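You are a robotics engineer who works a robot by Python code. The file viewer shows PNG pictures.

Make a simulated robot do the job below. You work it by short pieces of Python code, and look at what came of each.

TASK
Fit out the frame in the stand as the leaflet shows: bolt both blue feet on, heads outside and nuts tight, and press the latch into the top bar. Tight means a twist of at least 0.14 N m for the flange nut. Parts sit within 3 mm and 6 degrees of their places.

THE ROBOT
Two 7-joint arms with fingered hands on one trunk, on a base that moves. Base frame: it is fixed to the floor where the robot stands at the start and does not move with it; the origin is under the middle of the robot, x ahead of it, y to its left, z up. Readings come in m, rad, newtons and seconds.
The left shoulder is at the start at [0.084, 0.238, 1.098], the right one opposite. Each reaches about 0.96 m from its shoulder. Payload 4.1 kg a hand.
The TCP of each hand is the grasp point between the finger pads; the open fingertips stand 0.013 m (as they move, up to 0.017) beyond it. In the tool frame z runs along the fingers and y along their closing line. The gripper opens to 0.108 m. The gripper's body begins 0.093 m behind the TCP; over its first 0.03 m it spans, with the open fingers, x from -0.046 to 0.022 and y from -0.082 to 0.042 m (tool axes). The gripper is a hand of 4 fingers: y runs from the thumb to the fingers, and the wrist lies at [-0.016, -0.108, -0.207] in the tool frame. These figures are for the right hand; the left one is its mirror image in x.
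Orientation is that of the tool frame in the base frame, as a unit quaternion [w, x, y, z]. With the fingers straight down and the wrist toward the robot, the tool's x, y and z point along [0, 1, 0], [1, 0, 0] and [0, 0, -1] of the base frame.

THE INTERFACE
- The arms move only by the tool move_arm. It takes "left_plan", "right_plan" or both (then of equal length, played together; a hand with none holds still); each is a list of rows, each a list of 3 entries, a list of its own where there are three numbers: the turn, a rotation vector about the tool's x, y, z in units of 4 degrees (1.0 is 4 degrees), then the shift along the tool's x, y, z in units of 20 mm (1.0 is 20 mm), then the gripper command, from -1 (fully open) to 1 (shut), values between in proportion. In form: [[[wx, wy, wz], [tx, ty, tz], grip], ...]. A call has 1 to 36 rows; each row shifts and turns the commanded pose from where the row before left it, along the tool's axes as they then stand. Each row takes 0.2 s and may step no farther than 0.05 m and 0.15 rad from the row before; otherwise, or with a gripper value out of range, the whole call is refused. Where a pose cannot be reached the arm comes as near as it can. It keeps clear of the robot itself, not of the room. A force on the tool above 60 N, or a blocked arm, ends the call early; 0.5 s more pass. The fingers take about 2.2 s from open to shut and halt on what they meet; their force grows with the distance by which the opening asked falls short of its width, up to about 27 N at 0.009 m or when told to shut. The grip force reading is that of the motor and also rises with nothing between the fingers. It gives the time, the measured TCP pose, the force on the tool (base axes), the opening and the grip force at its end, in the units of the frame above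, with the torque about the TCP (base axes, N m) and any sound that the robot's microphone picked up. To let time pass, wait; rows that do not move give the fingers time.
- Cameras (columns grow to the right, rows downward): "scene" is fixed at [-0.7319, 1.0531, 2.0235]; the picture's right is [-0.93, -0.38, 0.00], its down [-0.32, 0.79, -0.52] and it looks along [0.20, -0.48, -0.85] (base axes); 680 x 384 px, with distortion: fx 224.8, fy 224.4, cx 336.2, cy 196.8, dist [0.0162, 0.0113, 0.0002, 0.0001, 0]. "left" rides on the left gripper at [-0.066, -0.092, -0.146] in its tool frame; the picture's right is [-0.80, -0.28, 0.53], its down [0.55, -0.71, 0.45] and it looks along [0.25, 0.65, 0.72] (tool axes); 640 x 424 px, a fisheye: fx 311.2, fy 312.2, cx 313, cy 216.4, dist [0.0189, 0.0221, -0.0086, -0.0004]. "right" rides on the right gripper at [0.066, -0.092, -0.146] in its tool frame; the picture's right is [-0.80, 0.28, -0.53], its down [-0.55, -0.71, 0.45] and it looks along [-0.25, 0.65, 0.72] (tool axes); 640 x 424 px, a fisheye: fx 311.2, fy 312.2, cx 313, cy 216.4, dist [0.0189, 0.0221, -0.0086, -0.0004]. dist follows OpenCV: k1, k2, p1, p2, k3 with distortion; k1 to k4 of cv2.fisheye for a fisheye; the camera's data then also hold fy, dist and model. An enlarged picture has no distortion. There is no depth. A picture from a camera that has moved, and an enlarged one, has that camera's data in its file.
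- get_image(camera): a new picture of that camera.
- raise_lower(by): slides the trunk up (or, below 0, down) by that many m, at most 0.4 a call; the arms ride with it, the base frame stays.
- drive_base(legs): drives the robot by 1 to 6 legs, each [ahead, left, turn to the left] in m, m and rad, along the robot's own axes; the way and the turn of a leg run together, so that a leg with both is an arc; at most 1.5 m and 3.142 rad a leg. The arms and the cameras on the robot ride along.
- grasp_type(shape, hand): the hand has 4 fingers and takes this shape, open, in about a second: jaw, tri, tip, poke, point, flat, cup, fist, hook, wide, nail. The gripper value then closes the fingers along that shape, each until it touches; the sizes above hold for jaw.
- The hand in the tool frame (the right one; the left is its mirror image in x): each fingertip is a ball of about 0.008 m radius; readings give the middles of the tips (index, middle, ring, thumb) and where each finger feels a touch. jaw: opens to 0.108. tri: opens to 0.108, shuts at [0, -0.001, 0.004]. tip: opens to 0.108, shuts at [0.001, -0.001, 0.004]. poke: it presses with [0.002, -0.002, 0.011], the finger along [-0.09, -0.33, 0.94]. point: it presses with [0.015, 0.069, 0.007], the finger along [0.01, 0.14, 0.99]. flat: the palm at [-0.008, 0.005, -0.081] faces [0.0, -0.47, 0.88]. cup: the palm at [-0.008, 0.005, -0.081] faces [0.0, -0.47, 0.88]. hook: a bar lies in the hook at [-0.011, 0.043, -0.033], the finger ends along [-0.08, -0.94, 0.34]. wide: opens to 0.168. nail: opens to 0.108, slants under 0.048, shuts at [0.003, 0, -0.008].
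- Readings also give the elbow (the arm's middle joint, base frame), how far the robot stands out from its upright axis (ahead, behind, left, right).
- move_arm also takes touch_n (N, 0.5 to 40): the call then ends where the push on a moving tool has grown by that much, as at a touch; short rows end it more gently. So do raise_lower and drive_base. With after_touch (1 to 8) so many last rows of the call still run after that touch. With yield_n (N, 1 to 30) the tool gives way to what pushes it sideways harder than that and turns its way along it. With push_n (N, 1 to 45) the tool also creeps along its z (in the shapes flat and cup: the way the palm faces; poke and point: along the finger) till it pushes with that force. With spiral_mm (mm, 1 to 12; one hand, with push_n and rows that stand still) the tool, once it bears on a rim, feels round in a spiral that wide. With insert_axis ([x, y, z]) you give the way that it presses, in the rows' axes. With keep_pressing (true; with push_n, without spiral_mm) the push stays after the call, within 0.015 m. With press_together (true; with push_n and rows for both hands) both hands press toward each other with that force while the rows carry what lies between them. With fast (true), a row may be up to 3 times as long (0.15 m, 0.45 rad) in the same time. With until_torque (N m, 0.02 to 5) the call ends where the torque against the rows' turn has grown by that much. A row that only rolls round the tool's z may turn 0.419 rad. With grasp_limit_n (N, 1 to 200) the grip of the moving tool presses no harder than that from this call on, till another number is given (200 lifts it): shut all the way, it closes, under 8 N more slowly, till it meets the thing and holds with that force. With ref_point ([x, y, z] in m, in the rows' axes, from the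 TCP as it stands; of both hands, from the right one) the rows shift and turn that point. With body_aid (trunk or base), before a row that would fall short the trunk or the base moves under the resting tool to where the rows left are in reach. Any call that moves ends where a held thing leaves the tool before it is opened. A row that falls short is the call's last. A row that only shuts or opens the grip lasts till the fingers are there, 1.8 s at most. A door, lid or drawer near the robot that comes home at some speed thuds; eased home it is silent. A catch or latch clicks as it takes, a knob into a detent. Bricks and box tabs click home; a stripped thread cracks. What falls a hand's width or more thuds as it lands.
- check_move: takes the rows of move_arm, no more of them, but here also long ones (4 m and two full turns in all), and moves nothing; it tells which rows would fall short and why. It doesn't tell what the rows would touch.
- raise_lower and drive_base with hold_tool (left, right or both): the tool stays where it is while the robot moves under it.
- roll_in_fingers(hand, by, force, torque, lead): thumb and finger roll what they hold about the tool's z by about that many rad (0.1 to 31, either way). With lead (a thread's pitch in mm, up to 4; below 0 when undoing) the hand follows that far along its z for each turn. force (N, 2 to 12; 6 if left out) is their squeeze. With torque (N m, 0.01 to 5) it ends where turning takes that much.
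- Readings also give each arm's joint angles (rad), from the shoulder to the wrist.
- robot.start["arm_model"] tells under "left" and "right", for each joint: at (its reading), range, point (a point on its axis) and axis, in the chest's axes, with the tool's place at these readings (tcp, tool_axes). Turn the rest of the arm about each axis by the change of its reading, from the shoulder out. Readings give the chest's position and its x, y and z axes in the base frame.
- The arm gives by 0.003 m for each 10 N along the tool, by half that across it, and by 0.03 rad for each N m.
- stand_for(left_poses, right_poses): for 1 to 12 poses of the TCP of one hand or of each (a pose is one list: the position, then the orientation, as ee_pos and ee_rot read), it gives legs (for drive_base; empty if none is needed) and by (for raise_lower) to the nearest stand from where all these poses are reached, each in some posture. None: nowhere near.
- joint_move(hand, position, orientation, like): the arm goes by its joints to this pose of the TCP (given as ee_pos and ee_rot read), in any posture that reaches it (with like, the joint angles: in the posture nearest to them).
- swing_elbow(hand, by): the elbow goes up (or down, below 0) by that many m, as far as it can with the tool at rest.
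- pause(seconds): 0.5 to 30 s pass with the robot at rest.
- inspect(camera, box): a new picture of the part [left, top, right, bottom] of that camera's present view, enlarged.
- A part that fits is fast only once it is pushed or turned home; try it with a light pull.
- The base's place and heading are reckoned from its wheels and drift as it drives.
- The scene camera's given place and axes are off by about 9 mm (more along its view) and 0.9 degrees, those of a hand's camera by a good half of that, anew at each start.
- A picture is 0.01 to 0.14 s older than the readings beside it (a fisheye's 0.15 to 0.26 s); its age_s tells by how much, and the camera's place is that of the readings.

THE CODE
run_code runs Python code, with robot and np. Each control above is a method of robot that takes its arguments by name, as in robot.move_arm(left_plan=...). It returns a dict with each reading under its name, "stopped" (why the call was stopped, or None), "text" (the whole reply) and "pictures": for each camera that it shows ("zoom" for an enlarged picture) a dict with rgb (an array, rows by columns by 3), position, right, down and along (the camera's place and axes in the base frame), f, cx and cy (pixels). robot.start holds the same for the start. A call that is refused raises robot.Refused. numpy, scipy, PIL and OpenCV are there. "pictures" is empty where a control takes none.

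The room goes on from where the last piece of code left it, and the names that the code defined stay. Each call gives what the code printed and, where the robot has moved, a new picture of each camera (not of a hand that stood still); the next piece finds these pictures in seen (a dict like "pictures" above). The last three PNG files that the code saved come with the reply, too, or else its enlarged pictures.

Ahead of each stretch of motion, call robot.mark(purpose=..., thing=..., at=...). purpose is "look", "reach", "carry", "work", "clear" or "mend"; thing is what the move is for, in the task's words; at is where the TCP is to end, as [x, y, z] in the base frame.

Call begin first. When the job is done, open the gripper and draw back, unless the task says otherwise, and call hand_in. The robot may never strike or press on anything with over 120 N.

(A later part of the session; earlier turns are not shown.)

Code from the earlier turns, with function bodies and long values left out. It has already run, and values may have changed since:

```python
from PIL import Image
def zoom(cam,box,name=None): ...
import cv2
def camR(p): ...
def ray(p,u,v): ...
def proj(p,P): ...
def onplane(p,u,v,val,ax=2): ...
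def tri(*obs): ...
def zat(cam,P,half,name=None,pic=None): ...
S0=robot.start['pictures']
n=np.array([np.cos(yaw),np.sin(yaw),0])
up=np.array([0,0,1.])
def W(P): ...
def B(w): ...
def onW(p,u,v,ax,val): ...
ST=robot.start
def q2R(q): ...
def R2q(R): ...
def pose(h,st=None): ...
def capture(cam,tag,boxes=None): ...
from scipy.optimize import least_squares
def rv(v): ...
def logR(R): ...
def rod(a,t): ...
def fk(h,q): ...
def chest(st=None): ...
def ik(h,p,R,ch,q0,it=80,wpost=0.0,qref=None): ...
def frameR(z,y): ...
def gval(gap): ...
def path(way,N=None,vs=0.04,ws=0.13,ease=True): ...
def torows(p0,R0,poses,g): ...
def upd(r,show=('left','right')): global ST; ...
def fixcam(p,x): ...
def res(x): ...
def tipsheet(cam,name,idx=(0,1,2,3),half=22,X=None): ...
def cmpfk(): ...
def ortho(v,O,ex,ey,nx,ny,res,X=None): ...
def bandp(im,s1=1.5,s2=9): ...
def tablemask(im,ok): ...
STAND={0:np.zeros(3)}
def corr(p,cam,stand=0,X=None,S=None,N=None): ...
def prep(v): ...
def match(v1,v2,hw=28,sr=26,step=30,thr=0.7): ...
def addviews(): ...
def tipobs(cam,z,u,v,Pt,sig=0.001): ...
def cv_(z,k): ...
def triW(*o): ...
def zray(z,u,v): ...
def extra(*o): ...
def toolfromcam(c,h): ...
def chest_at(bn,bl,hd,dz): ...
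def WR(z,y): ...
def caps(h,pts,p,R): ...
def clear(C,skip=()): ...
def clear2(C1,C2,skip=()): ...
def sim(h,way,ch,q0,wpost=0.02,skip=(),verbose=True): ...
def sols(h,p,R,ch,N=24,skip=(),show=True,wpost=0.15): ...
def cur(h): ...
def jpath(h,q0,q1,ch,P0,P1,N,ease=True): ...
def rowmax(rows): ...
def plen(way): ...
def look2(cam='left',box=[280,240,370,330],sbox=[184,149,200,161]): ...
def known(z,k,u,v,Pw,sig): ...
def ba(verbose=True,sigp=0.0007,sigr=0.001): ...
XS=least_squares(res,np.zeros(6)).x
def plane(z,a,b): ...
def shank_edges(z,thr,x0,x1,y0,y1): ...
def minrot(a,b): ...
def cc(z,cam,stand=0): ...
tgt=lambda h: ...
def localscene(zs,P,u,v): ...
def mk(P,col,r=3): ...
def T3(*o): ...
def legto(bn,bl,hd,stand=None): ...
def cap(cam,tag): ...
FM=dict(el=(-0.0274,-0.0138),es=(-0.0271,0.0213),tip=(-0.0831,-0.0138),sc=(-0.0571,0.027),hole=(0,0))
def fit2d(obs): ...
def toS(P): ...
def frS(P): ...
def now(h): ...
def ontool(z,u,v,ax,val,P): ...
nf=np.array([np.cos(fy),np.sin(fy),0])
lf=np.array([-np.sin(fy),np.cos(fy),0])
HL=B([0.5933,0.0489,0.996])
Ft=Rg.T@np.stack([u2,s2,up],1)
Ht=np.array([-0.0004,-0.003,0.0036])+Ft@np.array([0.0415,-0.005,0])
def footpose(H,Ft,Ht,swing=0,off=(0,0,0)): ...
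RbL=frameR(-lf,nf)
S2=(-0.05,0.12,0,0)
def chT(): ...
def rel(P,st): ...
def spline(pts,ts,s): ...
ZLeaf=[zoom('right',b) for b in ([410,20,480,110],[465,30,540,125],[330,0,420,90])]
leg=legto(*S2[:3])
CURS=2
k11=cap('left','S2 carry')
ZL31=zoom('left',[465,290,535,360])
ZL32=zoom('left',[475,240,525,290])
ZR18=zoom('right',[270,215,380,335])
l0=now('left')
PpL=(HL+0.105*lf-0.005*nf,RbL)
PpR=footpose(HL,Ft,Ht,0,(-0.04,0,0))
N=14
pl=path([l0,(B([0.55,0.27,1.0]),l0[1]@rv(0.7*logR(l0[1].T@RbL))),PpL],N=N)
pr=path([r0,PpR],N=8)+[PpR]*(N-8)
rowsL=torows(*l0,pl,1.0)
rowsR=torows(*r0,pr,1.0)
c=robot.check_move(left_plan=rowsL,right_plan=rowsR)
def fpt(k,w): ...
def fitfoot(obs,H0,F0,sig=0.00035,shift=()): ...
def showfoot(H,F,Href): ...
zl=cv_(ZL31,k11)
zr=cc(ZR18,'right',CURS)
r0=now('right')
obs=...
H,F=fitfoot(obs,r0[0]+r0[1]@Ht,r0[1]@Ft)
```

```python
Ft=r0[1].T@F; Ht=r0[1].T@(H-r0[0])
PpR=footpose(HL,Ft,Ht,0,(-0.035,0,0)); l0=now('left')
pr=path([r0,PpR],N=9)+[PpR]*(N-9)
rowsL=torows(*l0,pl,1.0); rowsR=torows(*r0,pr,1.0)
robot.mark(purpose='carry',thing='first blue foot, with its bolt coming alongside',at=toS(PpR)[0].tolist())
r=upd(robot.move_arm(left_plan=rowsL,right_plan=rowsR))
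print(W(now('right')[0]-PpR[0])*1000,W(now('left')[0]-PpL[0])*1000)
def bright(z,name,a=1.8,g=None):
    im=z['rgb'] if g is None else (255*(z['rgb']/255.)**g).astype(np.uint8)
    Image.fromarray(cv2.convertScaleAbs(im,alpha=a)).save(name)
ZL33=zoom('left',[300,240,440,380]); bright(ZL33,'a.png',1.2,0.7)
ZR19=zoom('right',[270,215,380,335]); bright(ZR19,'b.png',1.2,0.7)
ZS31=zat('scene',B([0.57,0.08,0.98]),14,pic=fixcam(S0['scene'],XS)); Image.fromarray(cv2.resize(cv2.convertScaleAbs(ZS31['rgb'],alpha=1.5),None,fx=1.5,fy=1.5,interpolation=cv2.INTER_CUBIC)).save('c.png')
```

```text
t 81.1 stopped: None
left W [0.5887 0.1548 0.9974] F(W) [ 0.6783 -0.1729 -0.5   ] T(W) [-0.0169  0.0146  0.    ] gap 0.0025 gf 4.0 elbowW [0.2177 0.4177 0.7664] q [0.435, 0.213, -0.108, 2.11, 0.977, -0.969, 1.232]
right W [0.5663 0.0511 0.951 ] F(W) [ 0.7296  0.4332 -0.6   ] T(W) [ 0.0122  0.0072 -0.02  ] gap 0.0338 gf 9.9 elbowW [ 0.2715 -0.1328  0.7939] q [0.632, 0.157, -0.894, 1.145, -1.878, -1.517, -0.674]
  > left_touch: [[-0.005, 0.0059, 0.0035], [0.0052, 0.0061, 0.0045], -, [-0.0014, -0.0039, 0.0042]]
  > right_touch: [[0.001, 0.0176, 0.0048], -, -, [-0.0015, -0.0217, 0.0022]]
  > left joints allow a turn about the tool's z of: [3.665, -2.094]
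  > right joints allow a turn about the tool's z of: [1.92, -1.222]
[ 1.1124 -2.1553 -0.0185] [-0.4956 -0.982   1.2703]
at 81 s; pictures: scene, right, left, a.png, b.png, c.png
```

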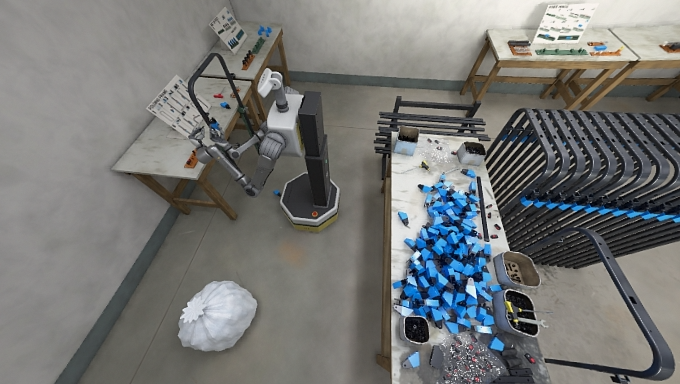

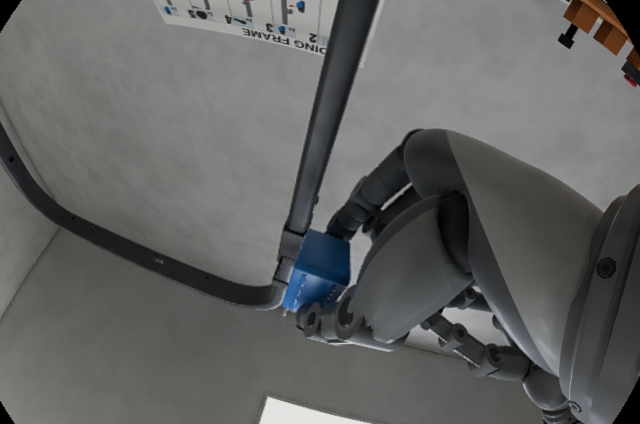

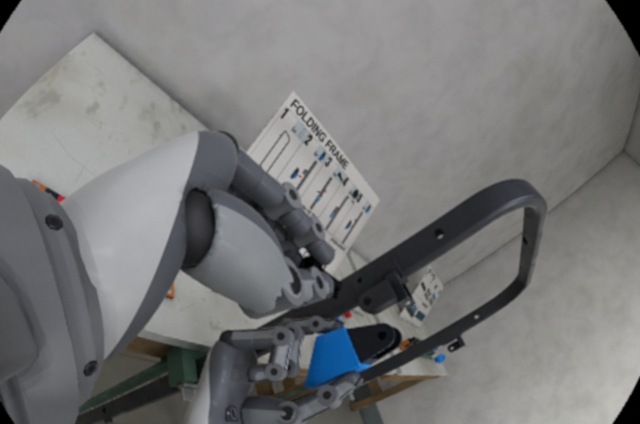

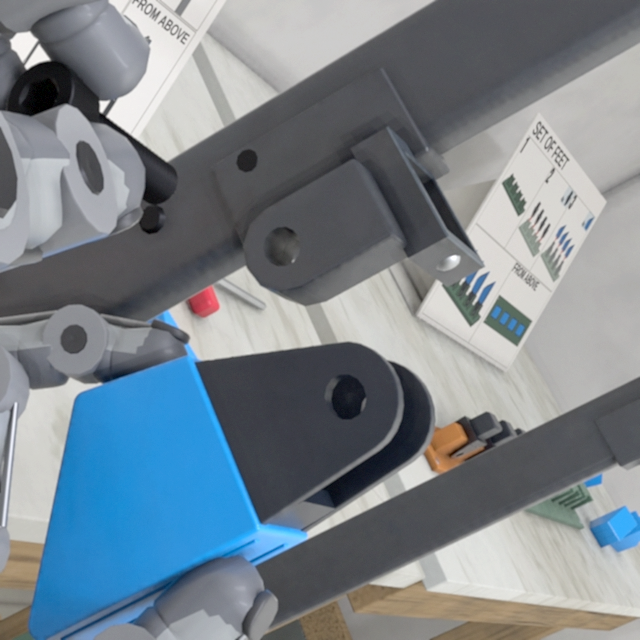

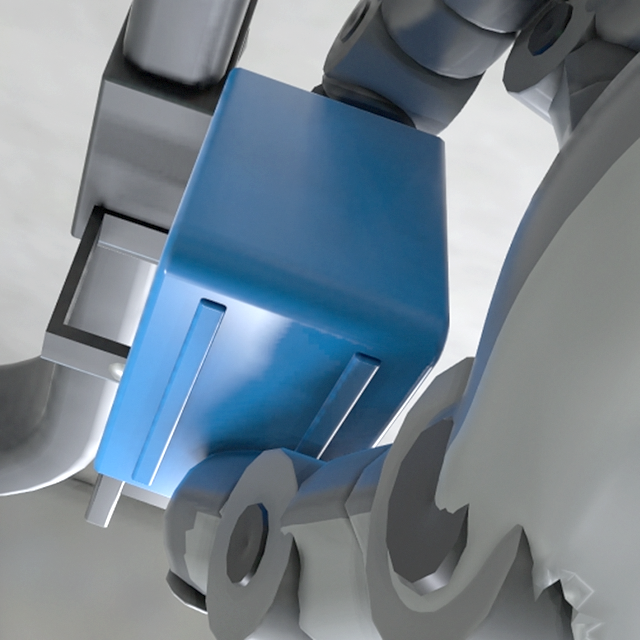

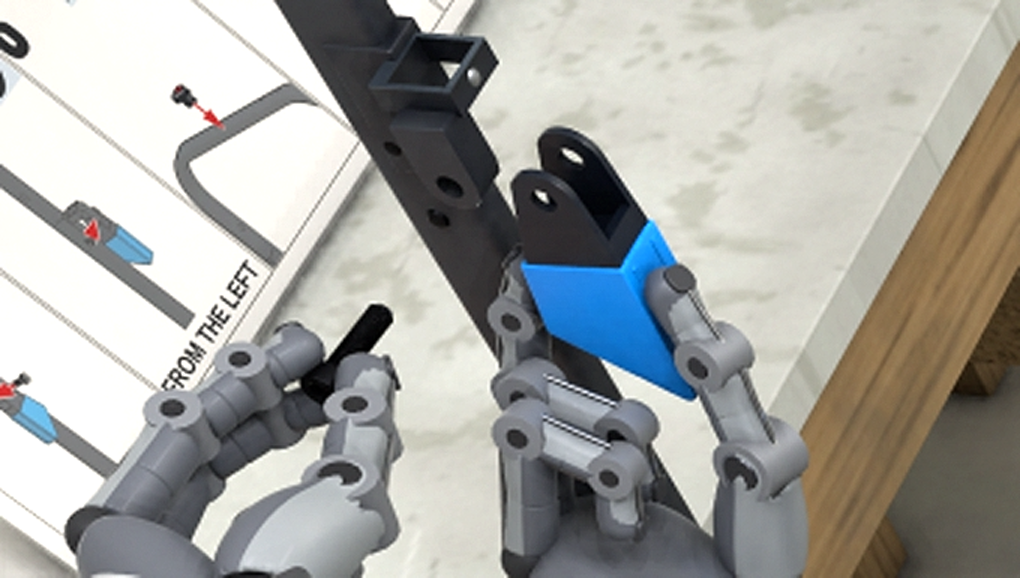

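```python
BM=dict(hole=(0,8.15,0),a=(-11.4,-0.9,31.6),c=(16.3,-1.0,31.6),b=(-11.6,-29.2,31.6),ab=(-11.6,-0.9,22.3),bb=(-11.6,-29.2,22.3),db=(12.8,-29.2,22.3),
        kb=(9.1,7.9,23.3),kf=(-9.1,7.9,23.1),sh=(33,-14,-5.1),lh=(33,-14.4,-34.4),stb=(36.6,-14.8,35.3),stfi=(12.8,-31.9,35.3),stfo=(12.7,-14.5,35.4),sbfi=(12.8,-31.9,-14.4),holei=(0,-8.15,0))
def bpt(k,side=1,H=None):
    a,b,c=BM[k]; H=(HL if side==1 else HR) if H is None else H
    return H+1e-3*(a*nf+side*b*lf+c*up)
def anchor(z,obs,side=1,sig=0.0003,prior=0.003,rot=0.002):
    def mk(x): return fixcam(z,x)
    def f(x):
        q=mk(x); r=[]
        for k,u,v in obs:
            o,d=ray(q,u,v); X=(bpt(k,side) if isinstance(k,str) else k)-o; r.append((X-d*(X@d))/sig)
        return np.r_[np.concatenate(r),x[:3]/rot,x[3:]/prior]
    s=least_squares(f,np.zeros(6),x_scale=1e-3); print('anchor',(s.x*1000).round(1),'res',np.round(np.linalg.norm(s.fun[:3*len(obs)].reshape(-1,3),axis=1)*sig*1000,2)); return mk(s.x)
def fitfoot2(obs,H0,F0,sig=0.0004):
    def f(x):
        F=rv(x[:3])@F0; H=H0+x[3:6]; r=[]
        for z,u,v,P in obs:
            o,d=ray(z,u,v); X=H+F@P-o; r.append((X-d*(X@d))/sig)
        return np.concatenate(r)
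    s=least_squares(f,np.zeros(6),x_scale=1e-3,loss='soft_l1'); print('res mm',np.round(np.linalg.norm(s.fun.reshape(-1,3),axis=1)*sig*1000,2))
    return H0+s.x[3:6],rv(s.x[:3])@F0
zl=anchor(cc(ZL33,'left',CURS),[('hole',282,246),('a',444,236),('c',388,127),('b',484,264),('kb',353,158),('kf',390,236),('sh',247,160),('stb',382,68),('lh',152,218)],prior=0.001)
zr=anchor(cc(ZR19,'right',CURS),[('db',97,203),('bb',47,329),('b',42,355),('sbfi',104,79),('stfi',73,234)],prior=0.001)
S_=lambda u,v:(u/1.5-0.17,v/1.5-0.17)
zs=anchor(fixcam(ZS31,XS),[('hole',*S_(450,186)),('a',*S_(452,93)),('c',*S_(371,88)),('b',*S_(486,37)),('sh',*S_(393,148)),('lh',*S_(437,217))],prior=0.01,rot=0.001)
obs=[(zl,345,396,fpt('hole',.012)),(zl,190,356,fpt('es',.013)),(zl,258,524,fpt('el',.013)),(zl,76,397,fpt('sc',.013)),(zl,307,538,fpt('el',-.013)),
 (zr,234,67,fpt('sc',-.013)),(zr,446,138,fpt('sc',.013)),(zr,95,470,fpt('el',-.013)),
 (zs,*S_(541,198),fpt('hole',.012)),(zs,*S_(573,157),fpt('hole',-.009)),(zs,*S_(522,264),fpt('es',.013)),(zs,*S_(622,267),fpt('el',.013)),(zs,*S_(654,221),fpt('el',-.013)),(zs,*S_(549,334),fpt('sc',.013))]
r0=now('right'); H,F=fitfoot2(obs,r0[0]+r0[1]@Ht,r0[1]@Ft); showfoot(H,F,HL); showfoot(r0[0]+r0[1]@Ht,r0[1]@Ft,HL)
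def fr(P,Href=None): d=(P-(HL if Href is None else Href))*1000; return np.array([d@nf,d@lf,d[2]]).round(1)
for nm,o in (('outer hole',((zl,345,396),(zs,*S_(541,198)))),('el+',((zl,258,524),(zs,*S_(622,267)))),('es+',((zl,190,356),(zs,*S_(522,264)))),('el-',((zl,307,538),(zs,*S_(654,221)),(zr,95,470))),('sc+',((zl,76,397),(zs,*S_(549,334)),(zr,446,138)))):
    X,e=tri(*o); print(nm,fr(X),np.round(np.array(e)*1000,2),'in foot',(F.T@(X-H)*1000).round(1))
def onfoot(z,u,v,ax,val): return ontool(z,u,v,ax,val,(H,F))*1000
print('inner ear faces',onfoot(zr,100,478,1,-0.013),onfoot(zr,124,483,1,-0.013),onfoot(zr,86,520,0,0.004),onfoot(zr,108,526,0,0.004))
```

```text
anchor [-0.6 -1.4 -0.3 -0.4 -0.4  0.3] res [0.29 0.51 0.43 0.49 0.44 0.69 0.24 0.32 0.13]
anchor [-1.2  1.7 -0.3  2.1  0.9 -0.4] res [0.17 0.31 0.05 0.36 0.03]
anchor [ 0.1  0.6 -0.  -0.2  1.9 -0.8] res [0.53 0.91 0.64 0.14 0.52 0.34]
res mm [0.63 0.64 0.17 0.72 0.2  0.47 0.18 0.52 0.96 0.41 0.82 1.   0.39 0.92]
hole offset n,l,z mm: -33.8 -1.9 0.3  turn about n,l,z deg: 1.4 1.6 -0.5
hole offset n,l,z mm: -33.7 -2.3 -0.0  turn about n,l,z deg: 0.2 0.2 -0.0
outer hole [-33.8  11.    0.8] [0.66 0.66] in foot [ 0.1 -0.1 13. ]
el+ [-47.7  10.  -26.9] [0.08 0.08] in foot [-27.9 -13.2  11.1]
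es+ [-12.9  12.3 -27.3] [0.07 0.07] in foot [-27.3  21.6  13.8]
el- [-48.6 -14.4 -27.3] [0.18 0.4  0.27] in foot [-27.7 -13.9 -13.3]
sc+ [ -8.3  12.6 -56.7] [0.62 0.71 0.27] in foot [-56.6  27.   13.4]
inner ear faces [-22.701  -13.     -12.5469] [-23.7349 -13.      -9.6451] [  4.     -10.0725 -11.9459] [ 4.     -9.9014 -8.8581]
at 81 s; pictures: none, as the robot has not moved
```

```python
Ft=r0[1].T@F; Ht=r0[1].T@(H-r0[0])
pr=path([r0,footpose(HL,Ft,Ht,0,(-0.024,0.0002,0))],N=3,ease=False)+[footpose(HL,Ft,Ht,0,(x,0.0002,0)) for x in (-0.02,-0.015,-0.01,-0.005,-0.0015,0)]
robot.mark(purpose='carry',thing='first blue foot onto the left bracket',at=toS(pr[-1])[0].tolist())
r=upd(robot.move_arm(right_plan=torows(*r0,pr,1.0),touch_n=3),('right',)); print(W(now('right')[0]-pr[-1][0])*1000)
def look3(lbox=[300,240,440,380],rbox=[270,215,380,335],P=None,half=14):
    a=zoom('left',lbox); bright(a,'a.png',1.2,0.7); b=zoom('right',rbox); bright(b,'b.png',1.2,0.7)
    c=zat('scene',B([0.57,0.08,0.98]) if P is None else P,half,pic=fixcam(S0['scene'],XS)); Image.fromarray(cv2.resize(cv2.convertScaleAbs(c['rgb'],alpha=1.5),None,fx=1.5,fy=1.5,interpolation=cv2.INTER_CUBIC)).save('c.png')
    return a,b,c
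ZL34,ZR20,ZS32=look3()
```

```text
t 83.4 stopped: None
right W [0.602  0.054  0.9518] F(W) [ 0.7239 -0.8037 -0.3   ] T(W) [-0.0194  0.0049 -0.02  ] gap 0.0338 gf 10.2 elbowW [ 0.2941 -0.1186  0.8134] q [0.709, 0.138, -0.878, 0.983, -1.887, -1.522, -0.569]
  > left_touch: [[-0.0048, 0.0059, 0.0037], [0.0047, 0.0057, 0.0035], -, [-0.0012, -0.0042, 0.003]]
  > right_touch: [[0.0007, 0.0177, 0.0039], -, -, [-0.0023, -0.0219, 0.0024]]
  > right joints allow a turn about the tool's z of: [1.571, -1.047]
[ 0.5298  2.0708 -0.2049]
at 83 s; pictures: scene, right, a.png, b.png, c.png
```

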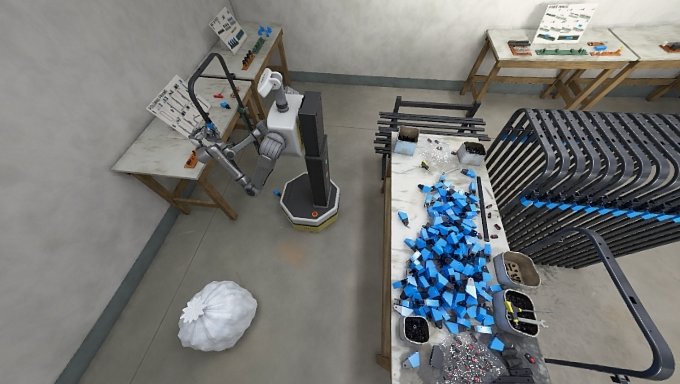

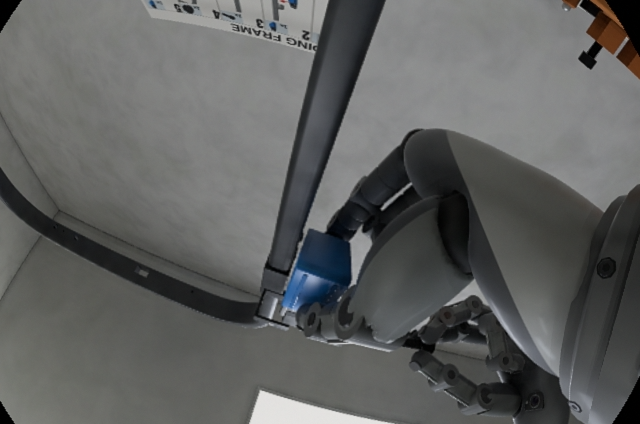

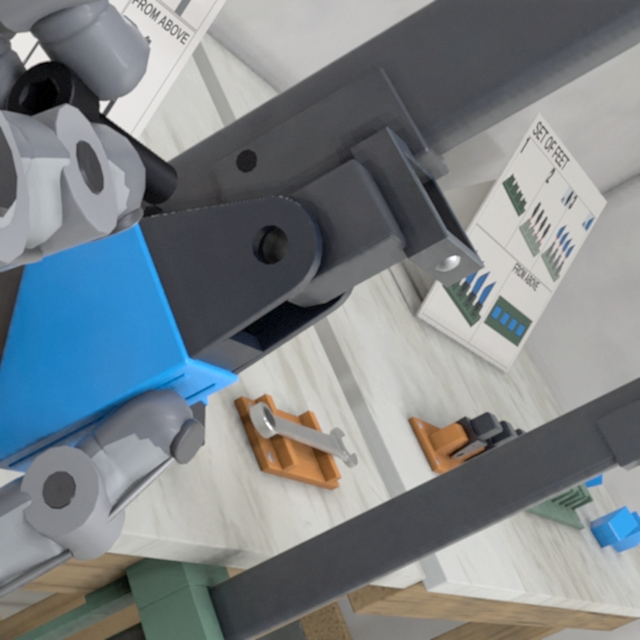

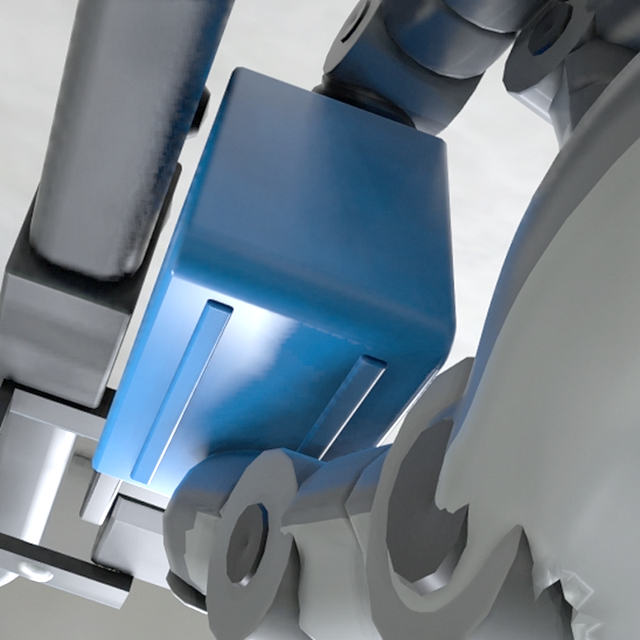

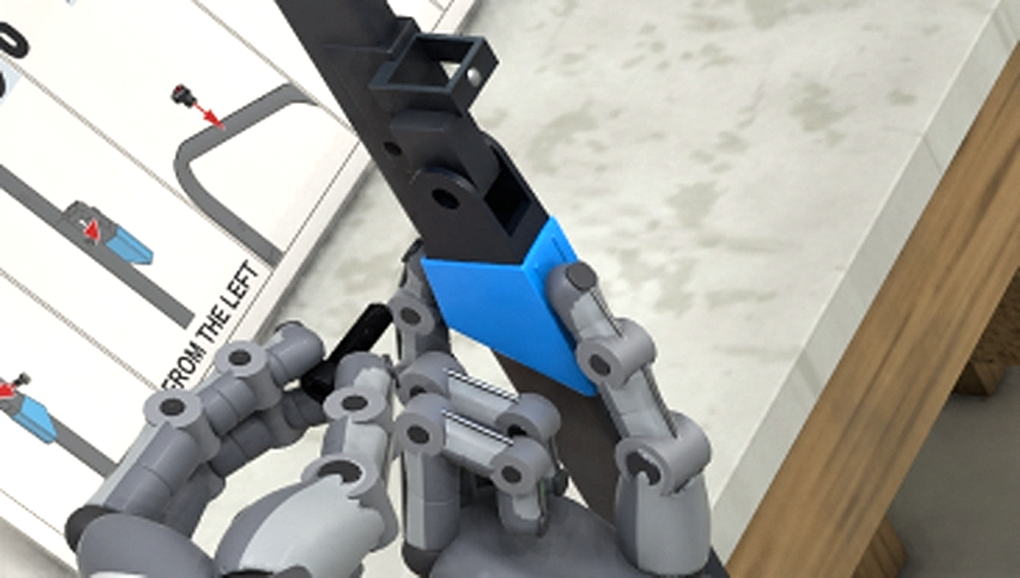

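```python
zl=anchor(cc(ZL34,'left',CURS),[('a',444,236),('c',388,127),('b',484,264),('kb',353,158),('kf',390,236),('sh',247,160),('stb',382,68)],prior=0.001)
zs=anchor(fixcam(ZS32,XS),[('hole',*S_(450,186)),('a',*S_(452,93)),('c',*S_(371,88)),('b',*S_(486,37)),('sh',*S_(393,148)),('lh',*S_(437,217))],prior=0.01,rot=0.001)
def onfr(z,u,v,ax,val,H=None):
    H=HL if H is None else H
    return ontool(z,u,v,ax,val*1e-3,(H,np.stack([nf,lf,up],1)))*1000
print('block hole (before)',onfr(zl,282,246,1,8.15),'ear hole',onfr(zl,270,245,1,12.9),onfr(zl,270,245,1,12))
print('scene',onfr(zs,*S_(450,186),1,8.15),onfr(zs,*S_(446,196),1,12.9))
ZL35=zoom('left',[345,280,385,320]); bright(ZL35,'a.png',1.3,0.6)
ZL36=zoom('left',[295,245,355,305]); bright(ZL36,'b.png',1.3,0.6)
ZR21=zoom('right',[395,315,455,375]); bright(ZR21,'c.png',1.3,0.6)
```

```text
anchor [-0.7 -1.6 -0.4 -0.4 -0.4  0.2] res [0.48 0.45 0.53 0.42 0.65 0.25 0.33]
anchor [ 0.1  0.6 -0.  -0.2  1.9 -0.8] res [0.53 0.91 0.64 0.14 0.52 0.34]
block hole (before) [-0.0018  8.15    0.3708] ear hole [-0.5084 12.9    -0.6769] [-0.1223 12.     -0.9338]
scene [0.3595 8.15   0.3942] [-0.3128 12.9     0.2509]
at 83 s; pictures: a.png, b.png, c.png
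```

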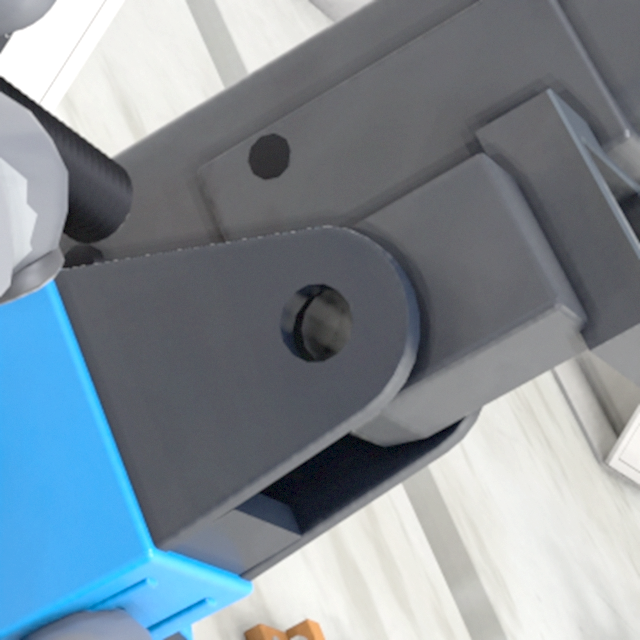

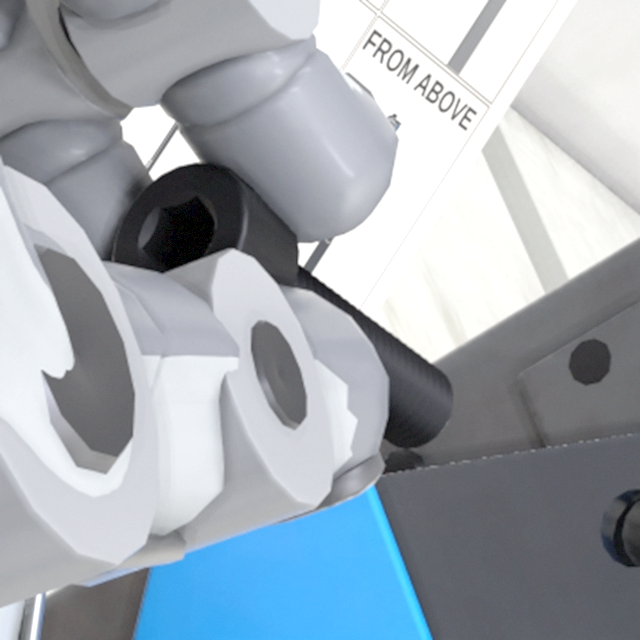

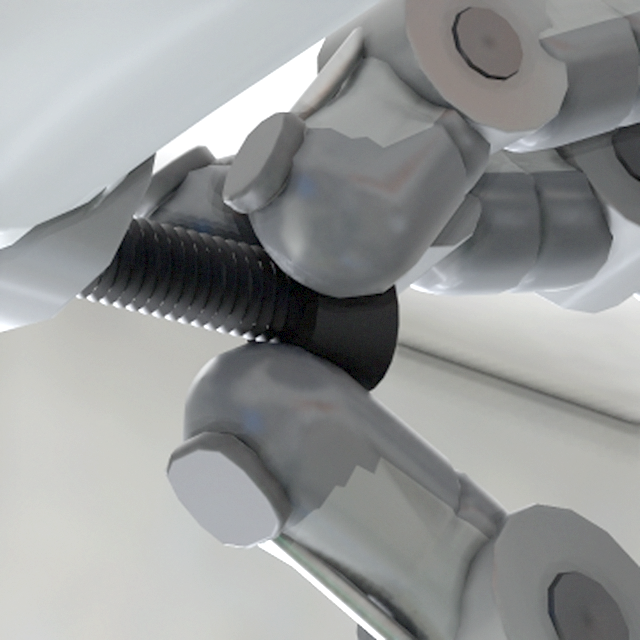

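```python
def like(z,zraw,zanch):
    """give zoom z the anchored pose of another zoom of the same camera and moment"""
    q=dict(z)
    for k in ('position','right','down','along'): q[k]=zanch[k]
    return q
zr=anchor(cc(ZR20,'right',CURS),[('db',4,380),('sbfi',8,268),('ab',132,575),('a',120,610)],prior=0.001)
zb=like(ZL36,None,zl); zc=like(ZR21,None,zr)
def fitbolt(pts,edges,T0,d0,L=0.043):
    # pts: (cam,u,v,s) axis point s metres behind the tip; edges: (cam,u,v,radius) silhouette points
    a=np.cross(d0,up+0.1*n); a/=np.linalg.norm(a); b=np.cross(d0,a)
    def un(x): d=d0+x[3]*a+x[4]*b; return T0+x[:3],d/np.linalg.norm(d),x[5]
    def f(x):
        T,d,LL=un(x); r=[]
        for z,u,v,s in pts:
            o,dd=ray(z,u,v); X=T-(LL if s is None else s)*d-o; r+=list((X-dd*(X@dd))/0.0004)
        for z,u,v,rad in edges:
            o,dd=ray(z,u,v); c=np.cross(dd,d); c/=np.linalg.norm(c); r.append((abs((T-o)@c)-rad)/0.0003)
        return np.r_[r,(LL-L)/0.004]
    s=least_squares(f,np.r_[np.zeros(5),L],x_scale=1e-3); print('res',s.fun.round(1)); return un(s.x)
l0=now('left')
T,d,LL=fitbolt([(zb,417,408,0.001),(zb,181,228,None),(zs,*S_(379,315),0.0005),(zs,*S_(317,388),None)],
 [(zb,300,268,0.004),(zb,440,370,0.004),(zb,245,190,0.0065),(zb,293,232,0.0065),(zc,138,217,0.004),(zc,255,243,0.004),(zc,80,296,0.004),(zc,255,340,0.004)],l0[0]+l0[1]@np.array([0,0,0.04]),l0[1][:,2])
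print('tip',fr(T),'dir',d@nf,d@lf,d[2],'L',LL,'tool',l0[1].T@(T-l0[0]),l0[1].T@d,'head top',l0[1].T@(T-LL*d-l0[0]))
```

```text
anchor [-0.2  1.1 -0.   0.9  0.8 -1.1] res [0.95 0.23 1.87 1.06]
res [ 1.2  1.6 -1.1 -0.6  0.2 -1.5 -1.2 -1.7 -0.2 -2.  -0.4 -2.2 -0.7  0.2 -1.3 -2.4 -0.1 -0.2 -1.1  0.7 -1.4]
tip [-5.5 71.2  1.5] dir -0.10630074312954646 -0.9943313173195119 0.0023202171774572176 L 0.03724105314066226 tool [-0.0004 -0.0003  0.0324] [-0.0059 -0.1064  0.9943] head top [-0.0002  0.0037 -0.0046]
at 83 s; pictures: none, as the robot has not moved
```

```python
Tt=l0[1].T@(T-l0[0]); dt=l0[1].T@d
Rbo=minrot(d,-lf)@l0[1]
def boltpose(a,b,c): return HL+1e-3*(a*nf+b*lf+c*up)-Rbo@Tt,Rbo
pl=path([l0,boltpose(0,30,0),boltpose(0,18,0)],N=7)
r0=now('right'); pr=[(r0[0]+f*1e-3*(0.4*nf-0.7*lf+0.7*up),r0[1]) for f in np.linspace(0.3,1,7)]
robot.mark(purpose='carry',thing='bolt for the left foot',at=toS(pl[-1])[0].tolist())
r=upd(robot.move_arm(left_plan=torows(*l0,pl,1.0),right_plan=torows(*r0,pr,1.0))); print(W(now('left')[0]-pl[-1][0])*1000)
ZL37=zoom('left',[300,250,380,330]); bright(ZL37,'a.png',1.3,0.6)
ZR22=zoom('right',[270,270,380,380]); bright(ZR22,'b.png',1.3,0.6)
ZS33=zat('scene',B([0.59,0.07,0.995]),9,pic=fixcam(S0['scene'],XS)); Image.fromarray(cv2.resize(cv2.convertScaleAbs(ZS33['rgb'],alpha=2.0),None,fx=1.5,fy=1.5,interpolation=cv2.INTER_CUBIC)).save('c.png')
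```

```text
t 86.0 stopped: None
left W [0.5914 0.0996 0.9961] F(W) [0.6802 0.2394 0.    ] T(W) [-0.0072  0.0122 -0.01  ] gap 0.0035 gf 4.2 elbowW [0.2222 0.4058 0.7646] q [0.445, 0.202, -0.337, 2.11, 0.606, -0.82, 1.499]
right W [0.6006 0.0535 0.9526] F(W) [-0.6536  0.2698 -0.8   ] T(W) [ 0.0002  0.0412 -0.01  ] gap 0.0338 gf 9.9 elbowW [ 0.2929 -0.1173  0.8132] q [0.707, 0.141, -0.878, 0.99, -1.887, -1.518, -0.574]
  > left_touch: [[-0.0052, 0.0064, 0.0035], [0.0041, 0.0064, 0.0045], -, [-0.0009, -0.0041, 0.0029]]
  > right_touch: [[0.0013, 0.0181, 0.0037], -, -, [-0.0017, -0.0219, 0.0014]]
  > left joints allow a turn about the tool's z of: [6.283, -1.92]
  > right joints allow a turn about the tool's z of: [1.571, -1.047]
[ 0.2276 -1.4265  0.4278]
at 86 s; pictures: scene, left, a.png, b.png, c.png
```

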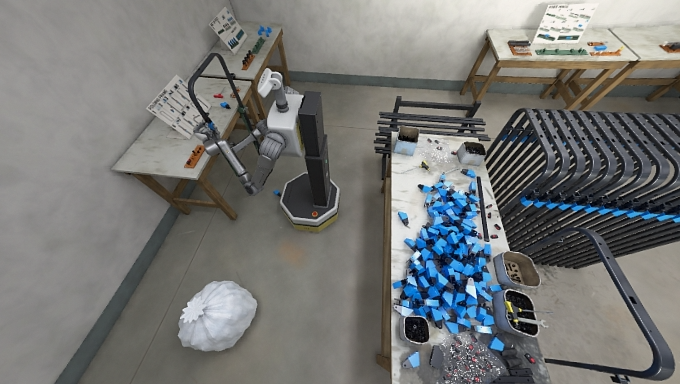

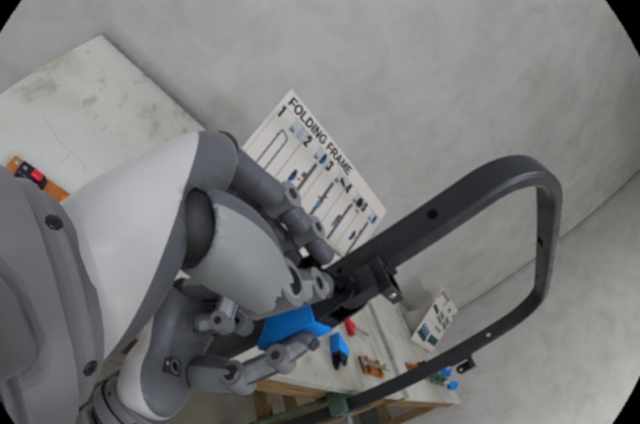

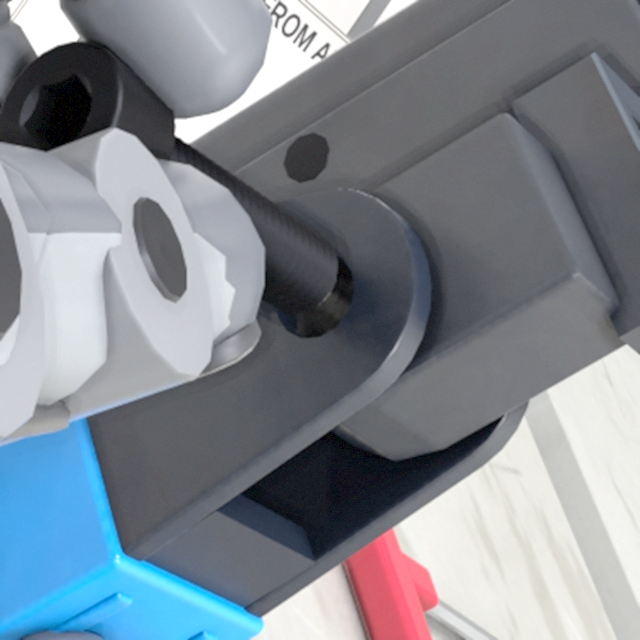

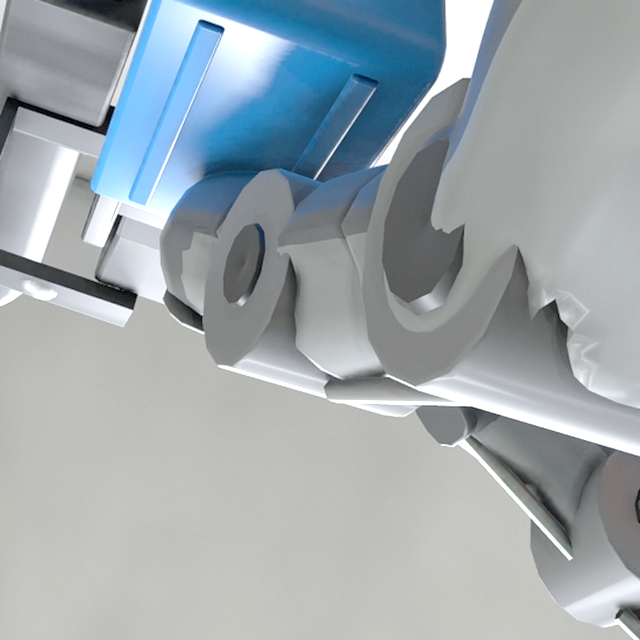

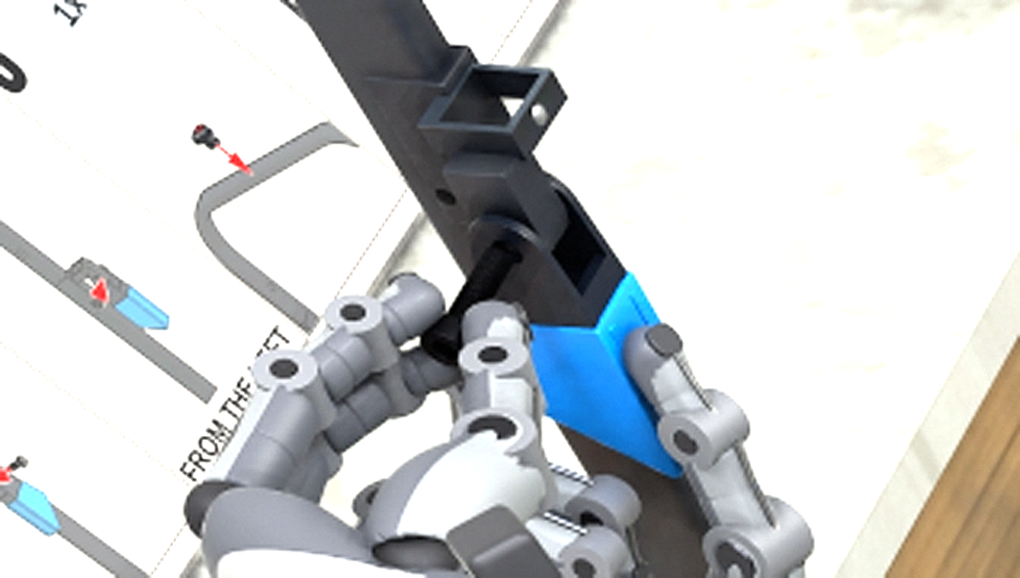

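```python
zl=anchor(cc(ZL37,'left',CURS),[('c',593,53),('kb',505,112),('kf',574,275),('sh',307,158),('ab',620,335)],prior=0.001)
zs=anchor(fixcam(ZS33,XS),[('a',*S_(513,130)),('c',*S_(419,123)),('b',*S_(551,70)),('sh',*S_(445,197))],prior=0.01,rot=0.001)
l0=now('left'); Tp=l0[0]+l0[1]@Tt; print('tip by pose',fr(Tp),proj(zl,Tp),proj(zs,Tp)*1.5)
print('ear hole',onfr(zl,314,296,1,12.4),'scene',onfr(zs,*S_(508,256),1,12.4))
for lv in (14.5,15.5,16.5,17.5): print(lv,onfr(zl,303,273,1,lv+1),onfr(zs,*S_(504,256),1,lv+1))
im=cv2.convertScaleAbs((255*(ZL37['rgb']/255.)**0.6).astype(np.uint8),alpha=1.5)[200:380,220:400]; im=cv2.resize(im,None,fx=4,fy=4,interpolation=cv2.INTER_CUBIC)
def circ(z,C,ax,rad,im,col,off=(0,0),sc=1):
    a=np.cross(ax,[0.3,0.2,0.9]); a/=np.linalg.norm(a); b=np.cross(ax,a)
    pts=(proj(z,[C+rad*(np.cos(t)*a+np.sin(t)*b) for t in np.linspace(0,6.283,60)])-off+0.5)*sc-0.5
    cv2.polylines(im,[(pts*8).round().astype(np.int32)],True,col,1,cv2.LINE_AA,3)
circ(zl,HL+0.0124*lf,lf,0.0044,im,(0,255,0),(220,200),4); circ(zl,Tp+0.001*lf,lf,0.004,im,(255,0,0),(220,200),4)
Image.fromarray(im).save('a.png')
```

```text
anchor [-0.4 -1.2 -0.2 -0.8 -0.2  0.4] res [0.18 0.23 0.37 0.28 0.14]
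anchor [ 0.3  0.4  0.2 -1.4  1.8  1.9] res [1.11 0.46 0.71 0.84]
tip by pose [ 0.1 16.6  0.5] [[291.479  275.4491]] [[499.1461 257.7888]]
ear hole [-0.2509 12.4     0.3307] scene [ 0.6724 12.4    -2.1233]
14.5 [ 0.4422 15.5     1.2262] [-0.9225 15.5     0.5787]
15.5 [-0.2368 16.5     1.6038] [-1.8537 16.5     1.492 ]
16.5 [-0.9159 17.5     1.9814] [-2.785  17.5     2.4054]
17.5 [-1.5949 18.5     2.359 ] [-3.7163 18.5     3.3188]
at 86 s; pictures: a.png
```

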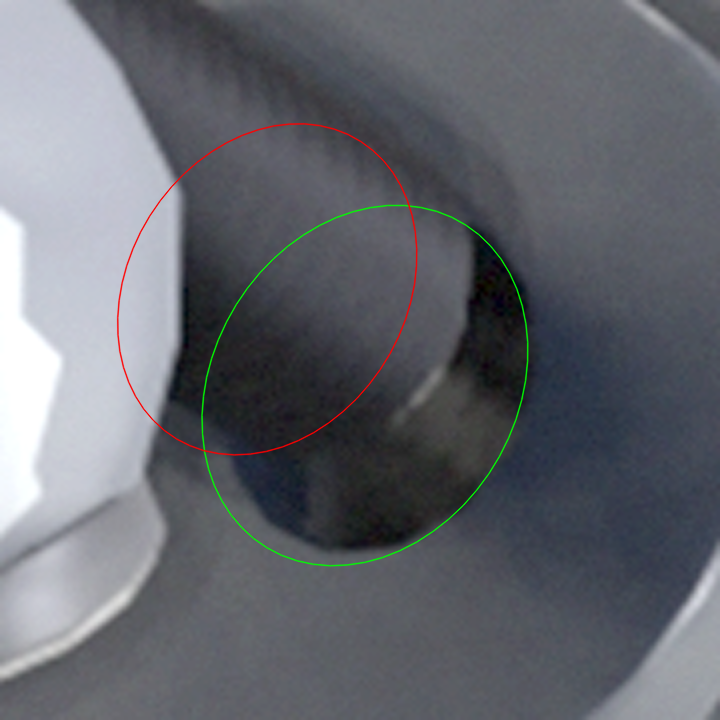

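```python
l0=now('left'); c0=l0[0]+1e-3*(-0.4*nf-0.9*up)
pl=[(c0-1e-3*x*lf,l0[1]) for x in (0.3,2,4,6,8.5,11,14,17,20,22)]
robot.mark(purpose='work',thing='bolt through the left foot',at=toS(pl[-1])[0].tolist())
r=upd(robot.move_arm(left_plan=torows(*l0,pl,1.0),touch_n=3)); print('moved',(now('left')[0]-l0[0])@np.stack([nf,lf,up],1)*1000)
ZL38=zoom('left',[290,240,370,320]); bright(ZL38,'a.png',1.3,0.6)
ZR23=zoom('right',[260,270,340,350]); bright(ZR23,'b.png',1.3,0.6)
ZS34=zat('scene',B([0.59,0.07,0.995]),9,pic=fixcam(S0['scene'],XS)); Image.fromarray(cv2.resize(cv2.convertScaleAbs(ZS34['rgb'],alpha=2.0),None,fx=1.5,fy=1.5,interpolation=cv2.INTER_CUBIC)).save('c.png')
```

```text
t 88.5 stopped: None
left W [0.5908 0.0768 0.9953] F(W) [ 0.2641 -0.5833 -0.1   ] T(W) [ 0.    0.   -0.02] gap 0.0043 gf 3.9 elbowW [0.2237 0.3999 0.7671] q [0.463, 0.192, -0.4, 2.087, 0.529, -0.787, 1.559]
right W [0.6006 0.0534 0.9525] F(W) [ 0.095 -0.437 -0.1  ] T(W) [-0.0194  0.0049  0.02  ] gap 0.0338 gf 9.8 elbowW [ 0.2935 -0.1187  0.8148] q [0.707, 0.14, -0.878, 0.988, -1.887, -1.52, -0.572]
  > left_touch: [[-0.0056, 0.0061, 0.0021], [0.0057, 0.0046, 0.0043], -, [-0.0011, -0.0039, 0.0034]]
  > right_touch: [[0.0018, 0.0175, 0.0036], -, -, [-0.0008, -0.0225, 0.0021]]
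  > left joints allow a turn about the tool's z of: [6.283, -1.92]
moved [ -0.5477 -22.4377  -1.6484]
at 89 s; pictures: scene, left, a.png, b.png, c.png
```

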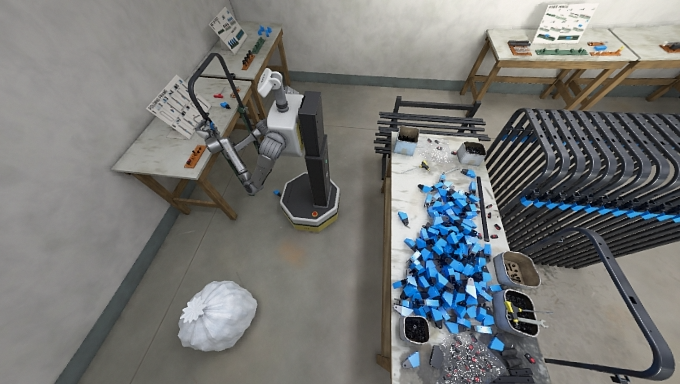

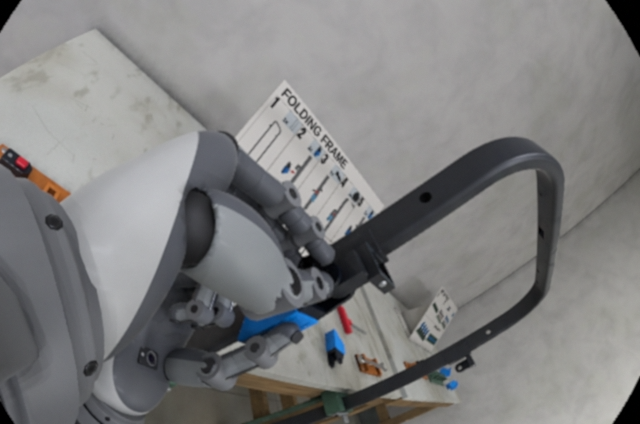

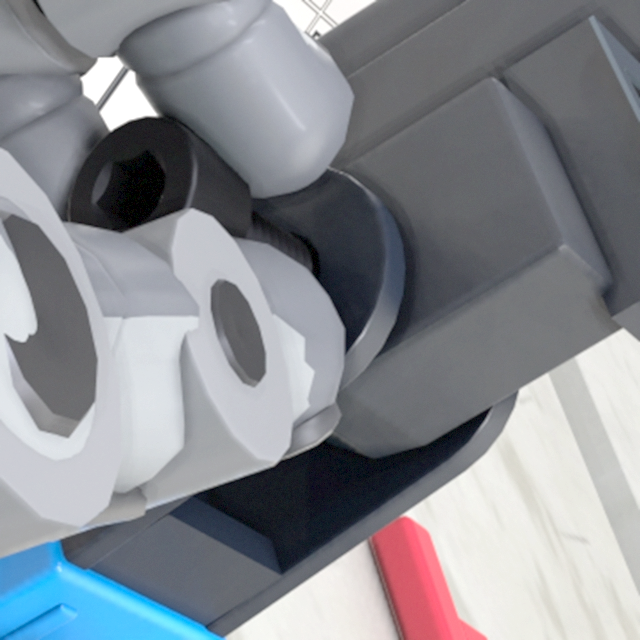

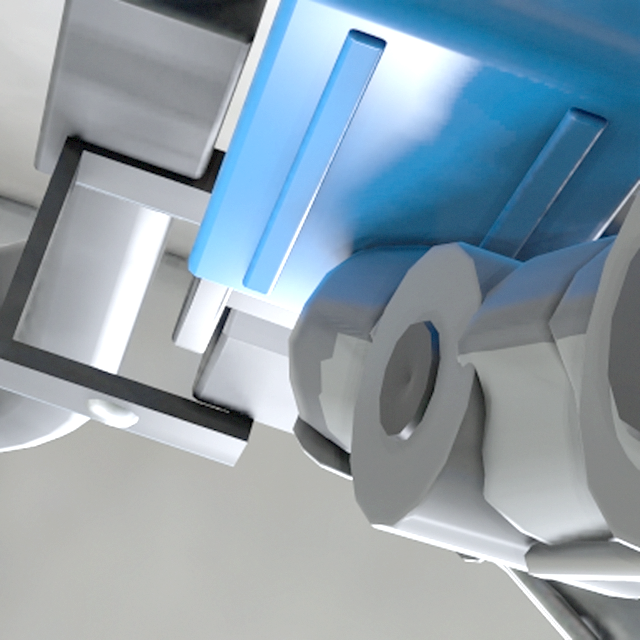

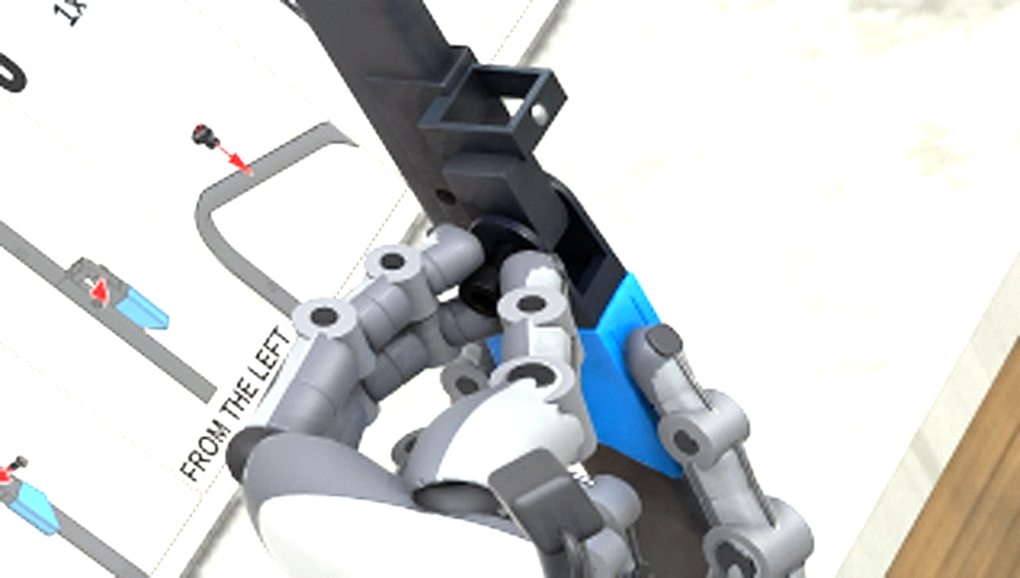

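```python
l0=now('left'); Rz=l0[1]
ax=lambda x:(l0[0]+1e-3*x*lf+0.003*nf*min(1,max(0,x/10)),Rz)
robot.mark(purpose='work',thing='bolt through the left foot',at=toS(ax(5))[0].tolist())
r=upd(robot.move_arm(left_plan=torows(*l0,[ax(-2.5),ax(-2.5),ax(4),ax(13),ax(18),ax(18)],[1.0,gval(0.018),gval(0.018),gval(0.018),gval(0.012),1.0])),('left',))
print(ST['left_fingertips'])
ZL39=zoom('left',[290,240,370,320]); bright(ZL39,'a.png',1.3,0.6)
ZS35=zat('scene',B([0.59,0.07,0.995]),9,pic=fixcam(S0['scene'],XS)); Image.fromarray(cv2.resize(cv2.convertScaleAbs(ZS35['rgb'],alpha=2.0),None,fx=1.5,fy=1.5,interpolation=cv2.INTER_CUBIC)).save('c.png')
```

```text
t 91.6 stopped: None
left W [0.5937 0.0947 0.9941] F(W) [-0.2907  0.0741 -0.6   ] T(W) [-0.0365 -0.0217  0.02  ] gap 0.0 gf 6.5 elbowW [0.2292 0.4241 0.7762] q [0.463, 0.265, -0.401, 2.093, 0.567, -0.75, 1.585]
  > right_touch: [[0.0017, 0.0182, 0.0041], -, -, [-0.0031, -0.0215, 0.0017]]
  > left joints allow a turn about the tool's z of: [6.283, -1.92]
[[-0.0089, 0.006, 0.0048], [0.01, 0.0038, 0.0043], [0.0274, -0.006, -0.0601], [-0.002, -0.0055, 0.0034]]
at 92 s; pictures: scene, left, a.png, c.png
```

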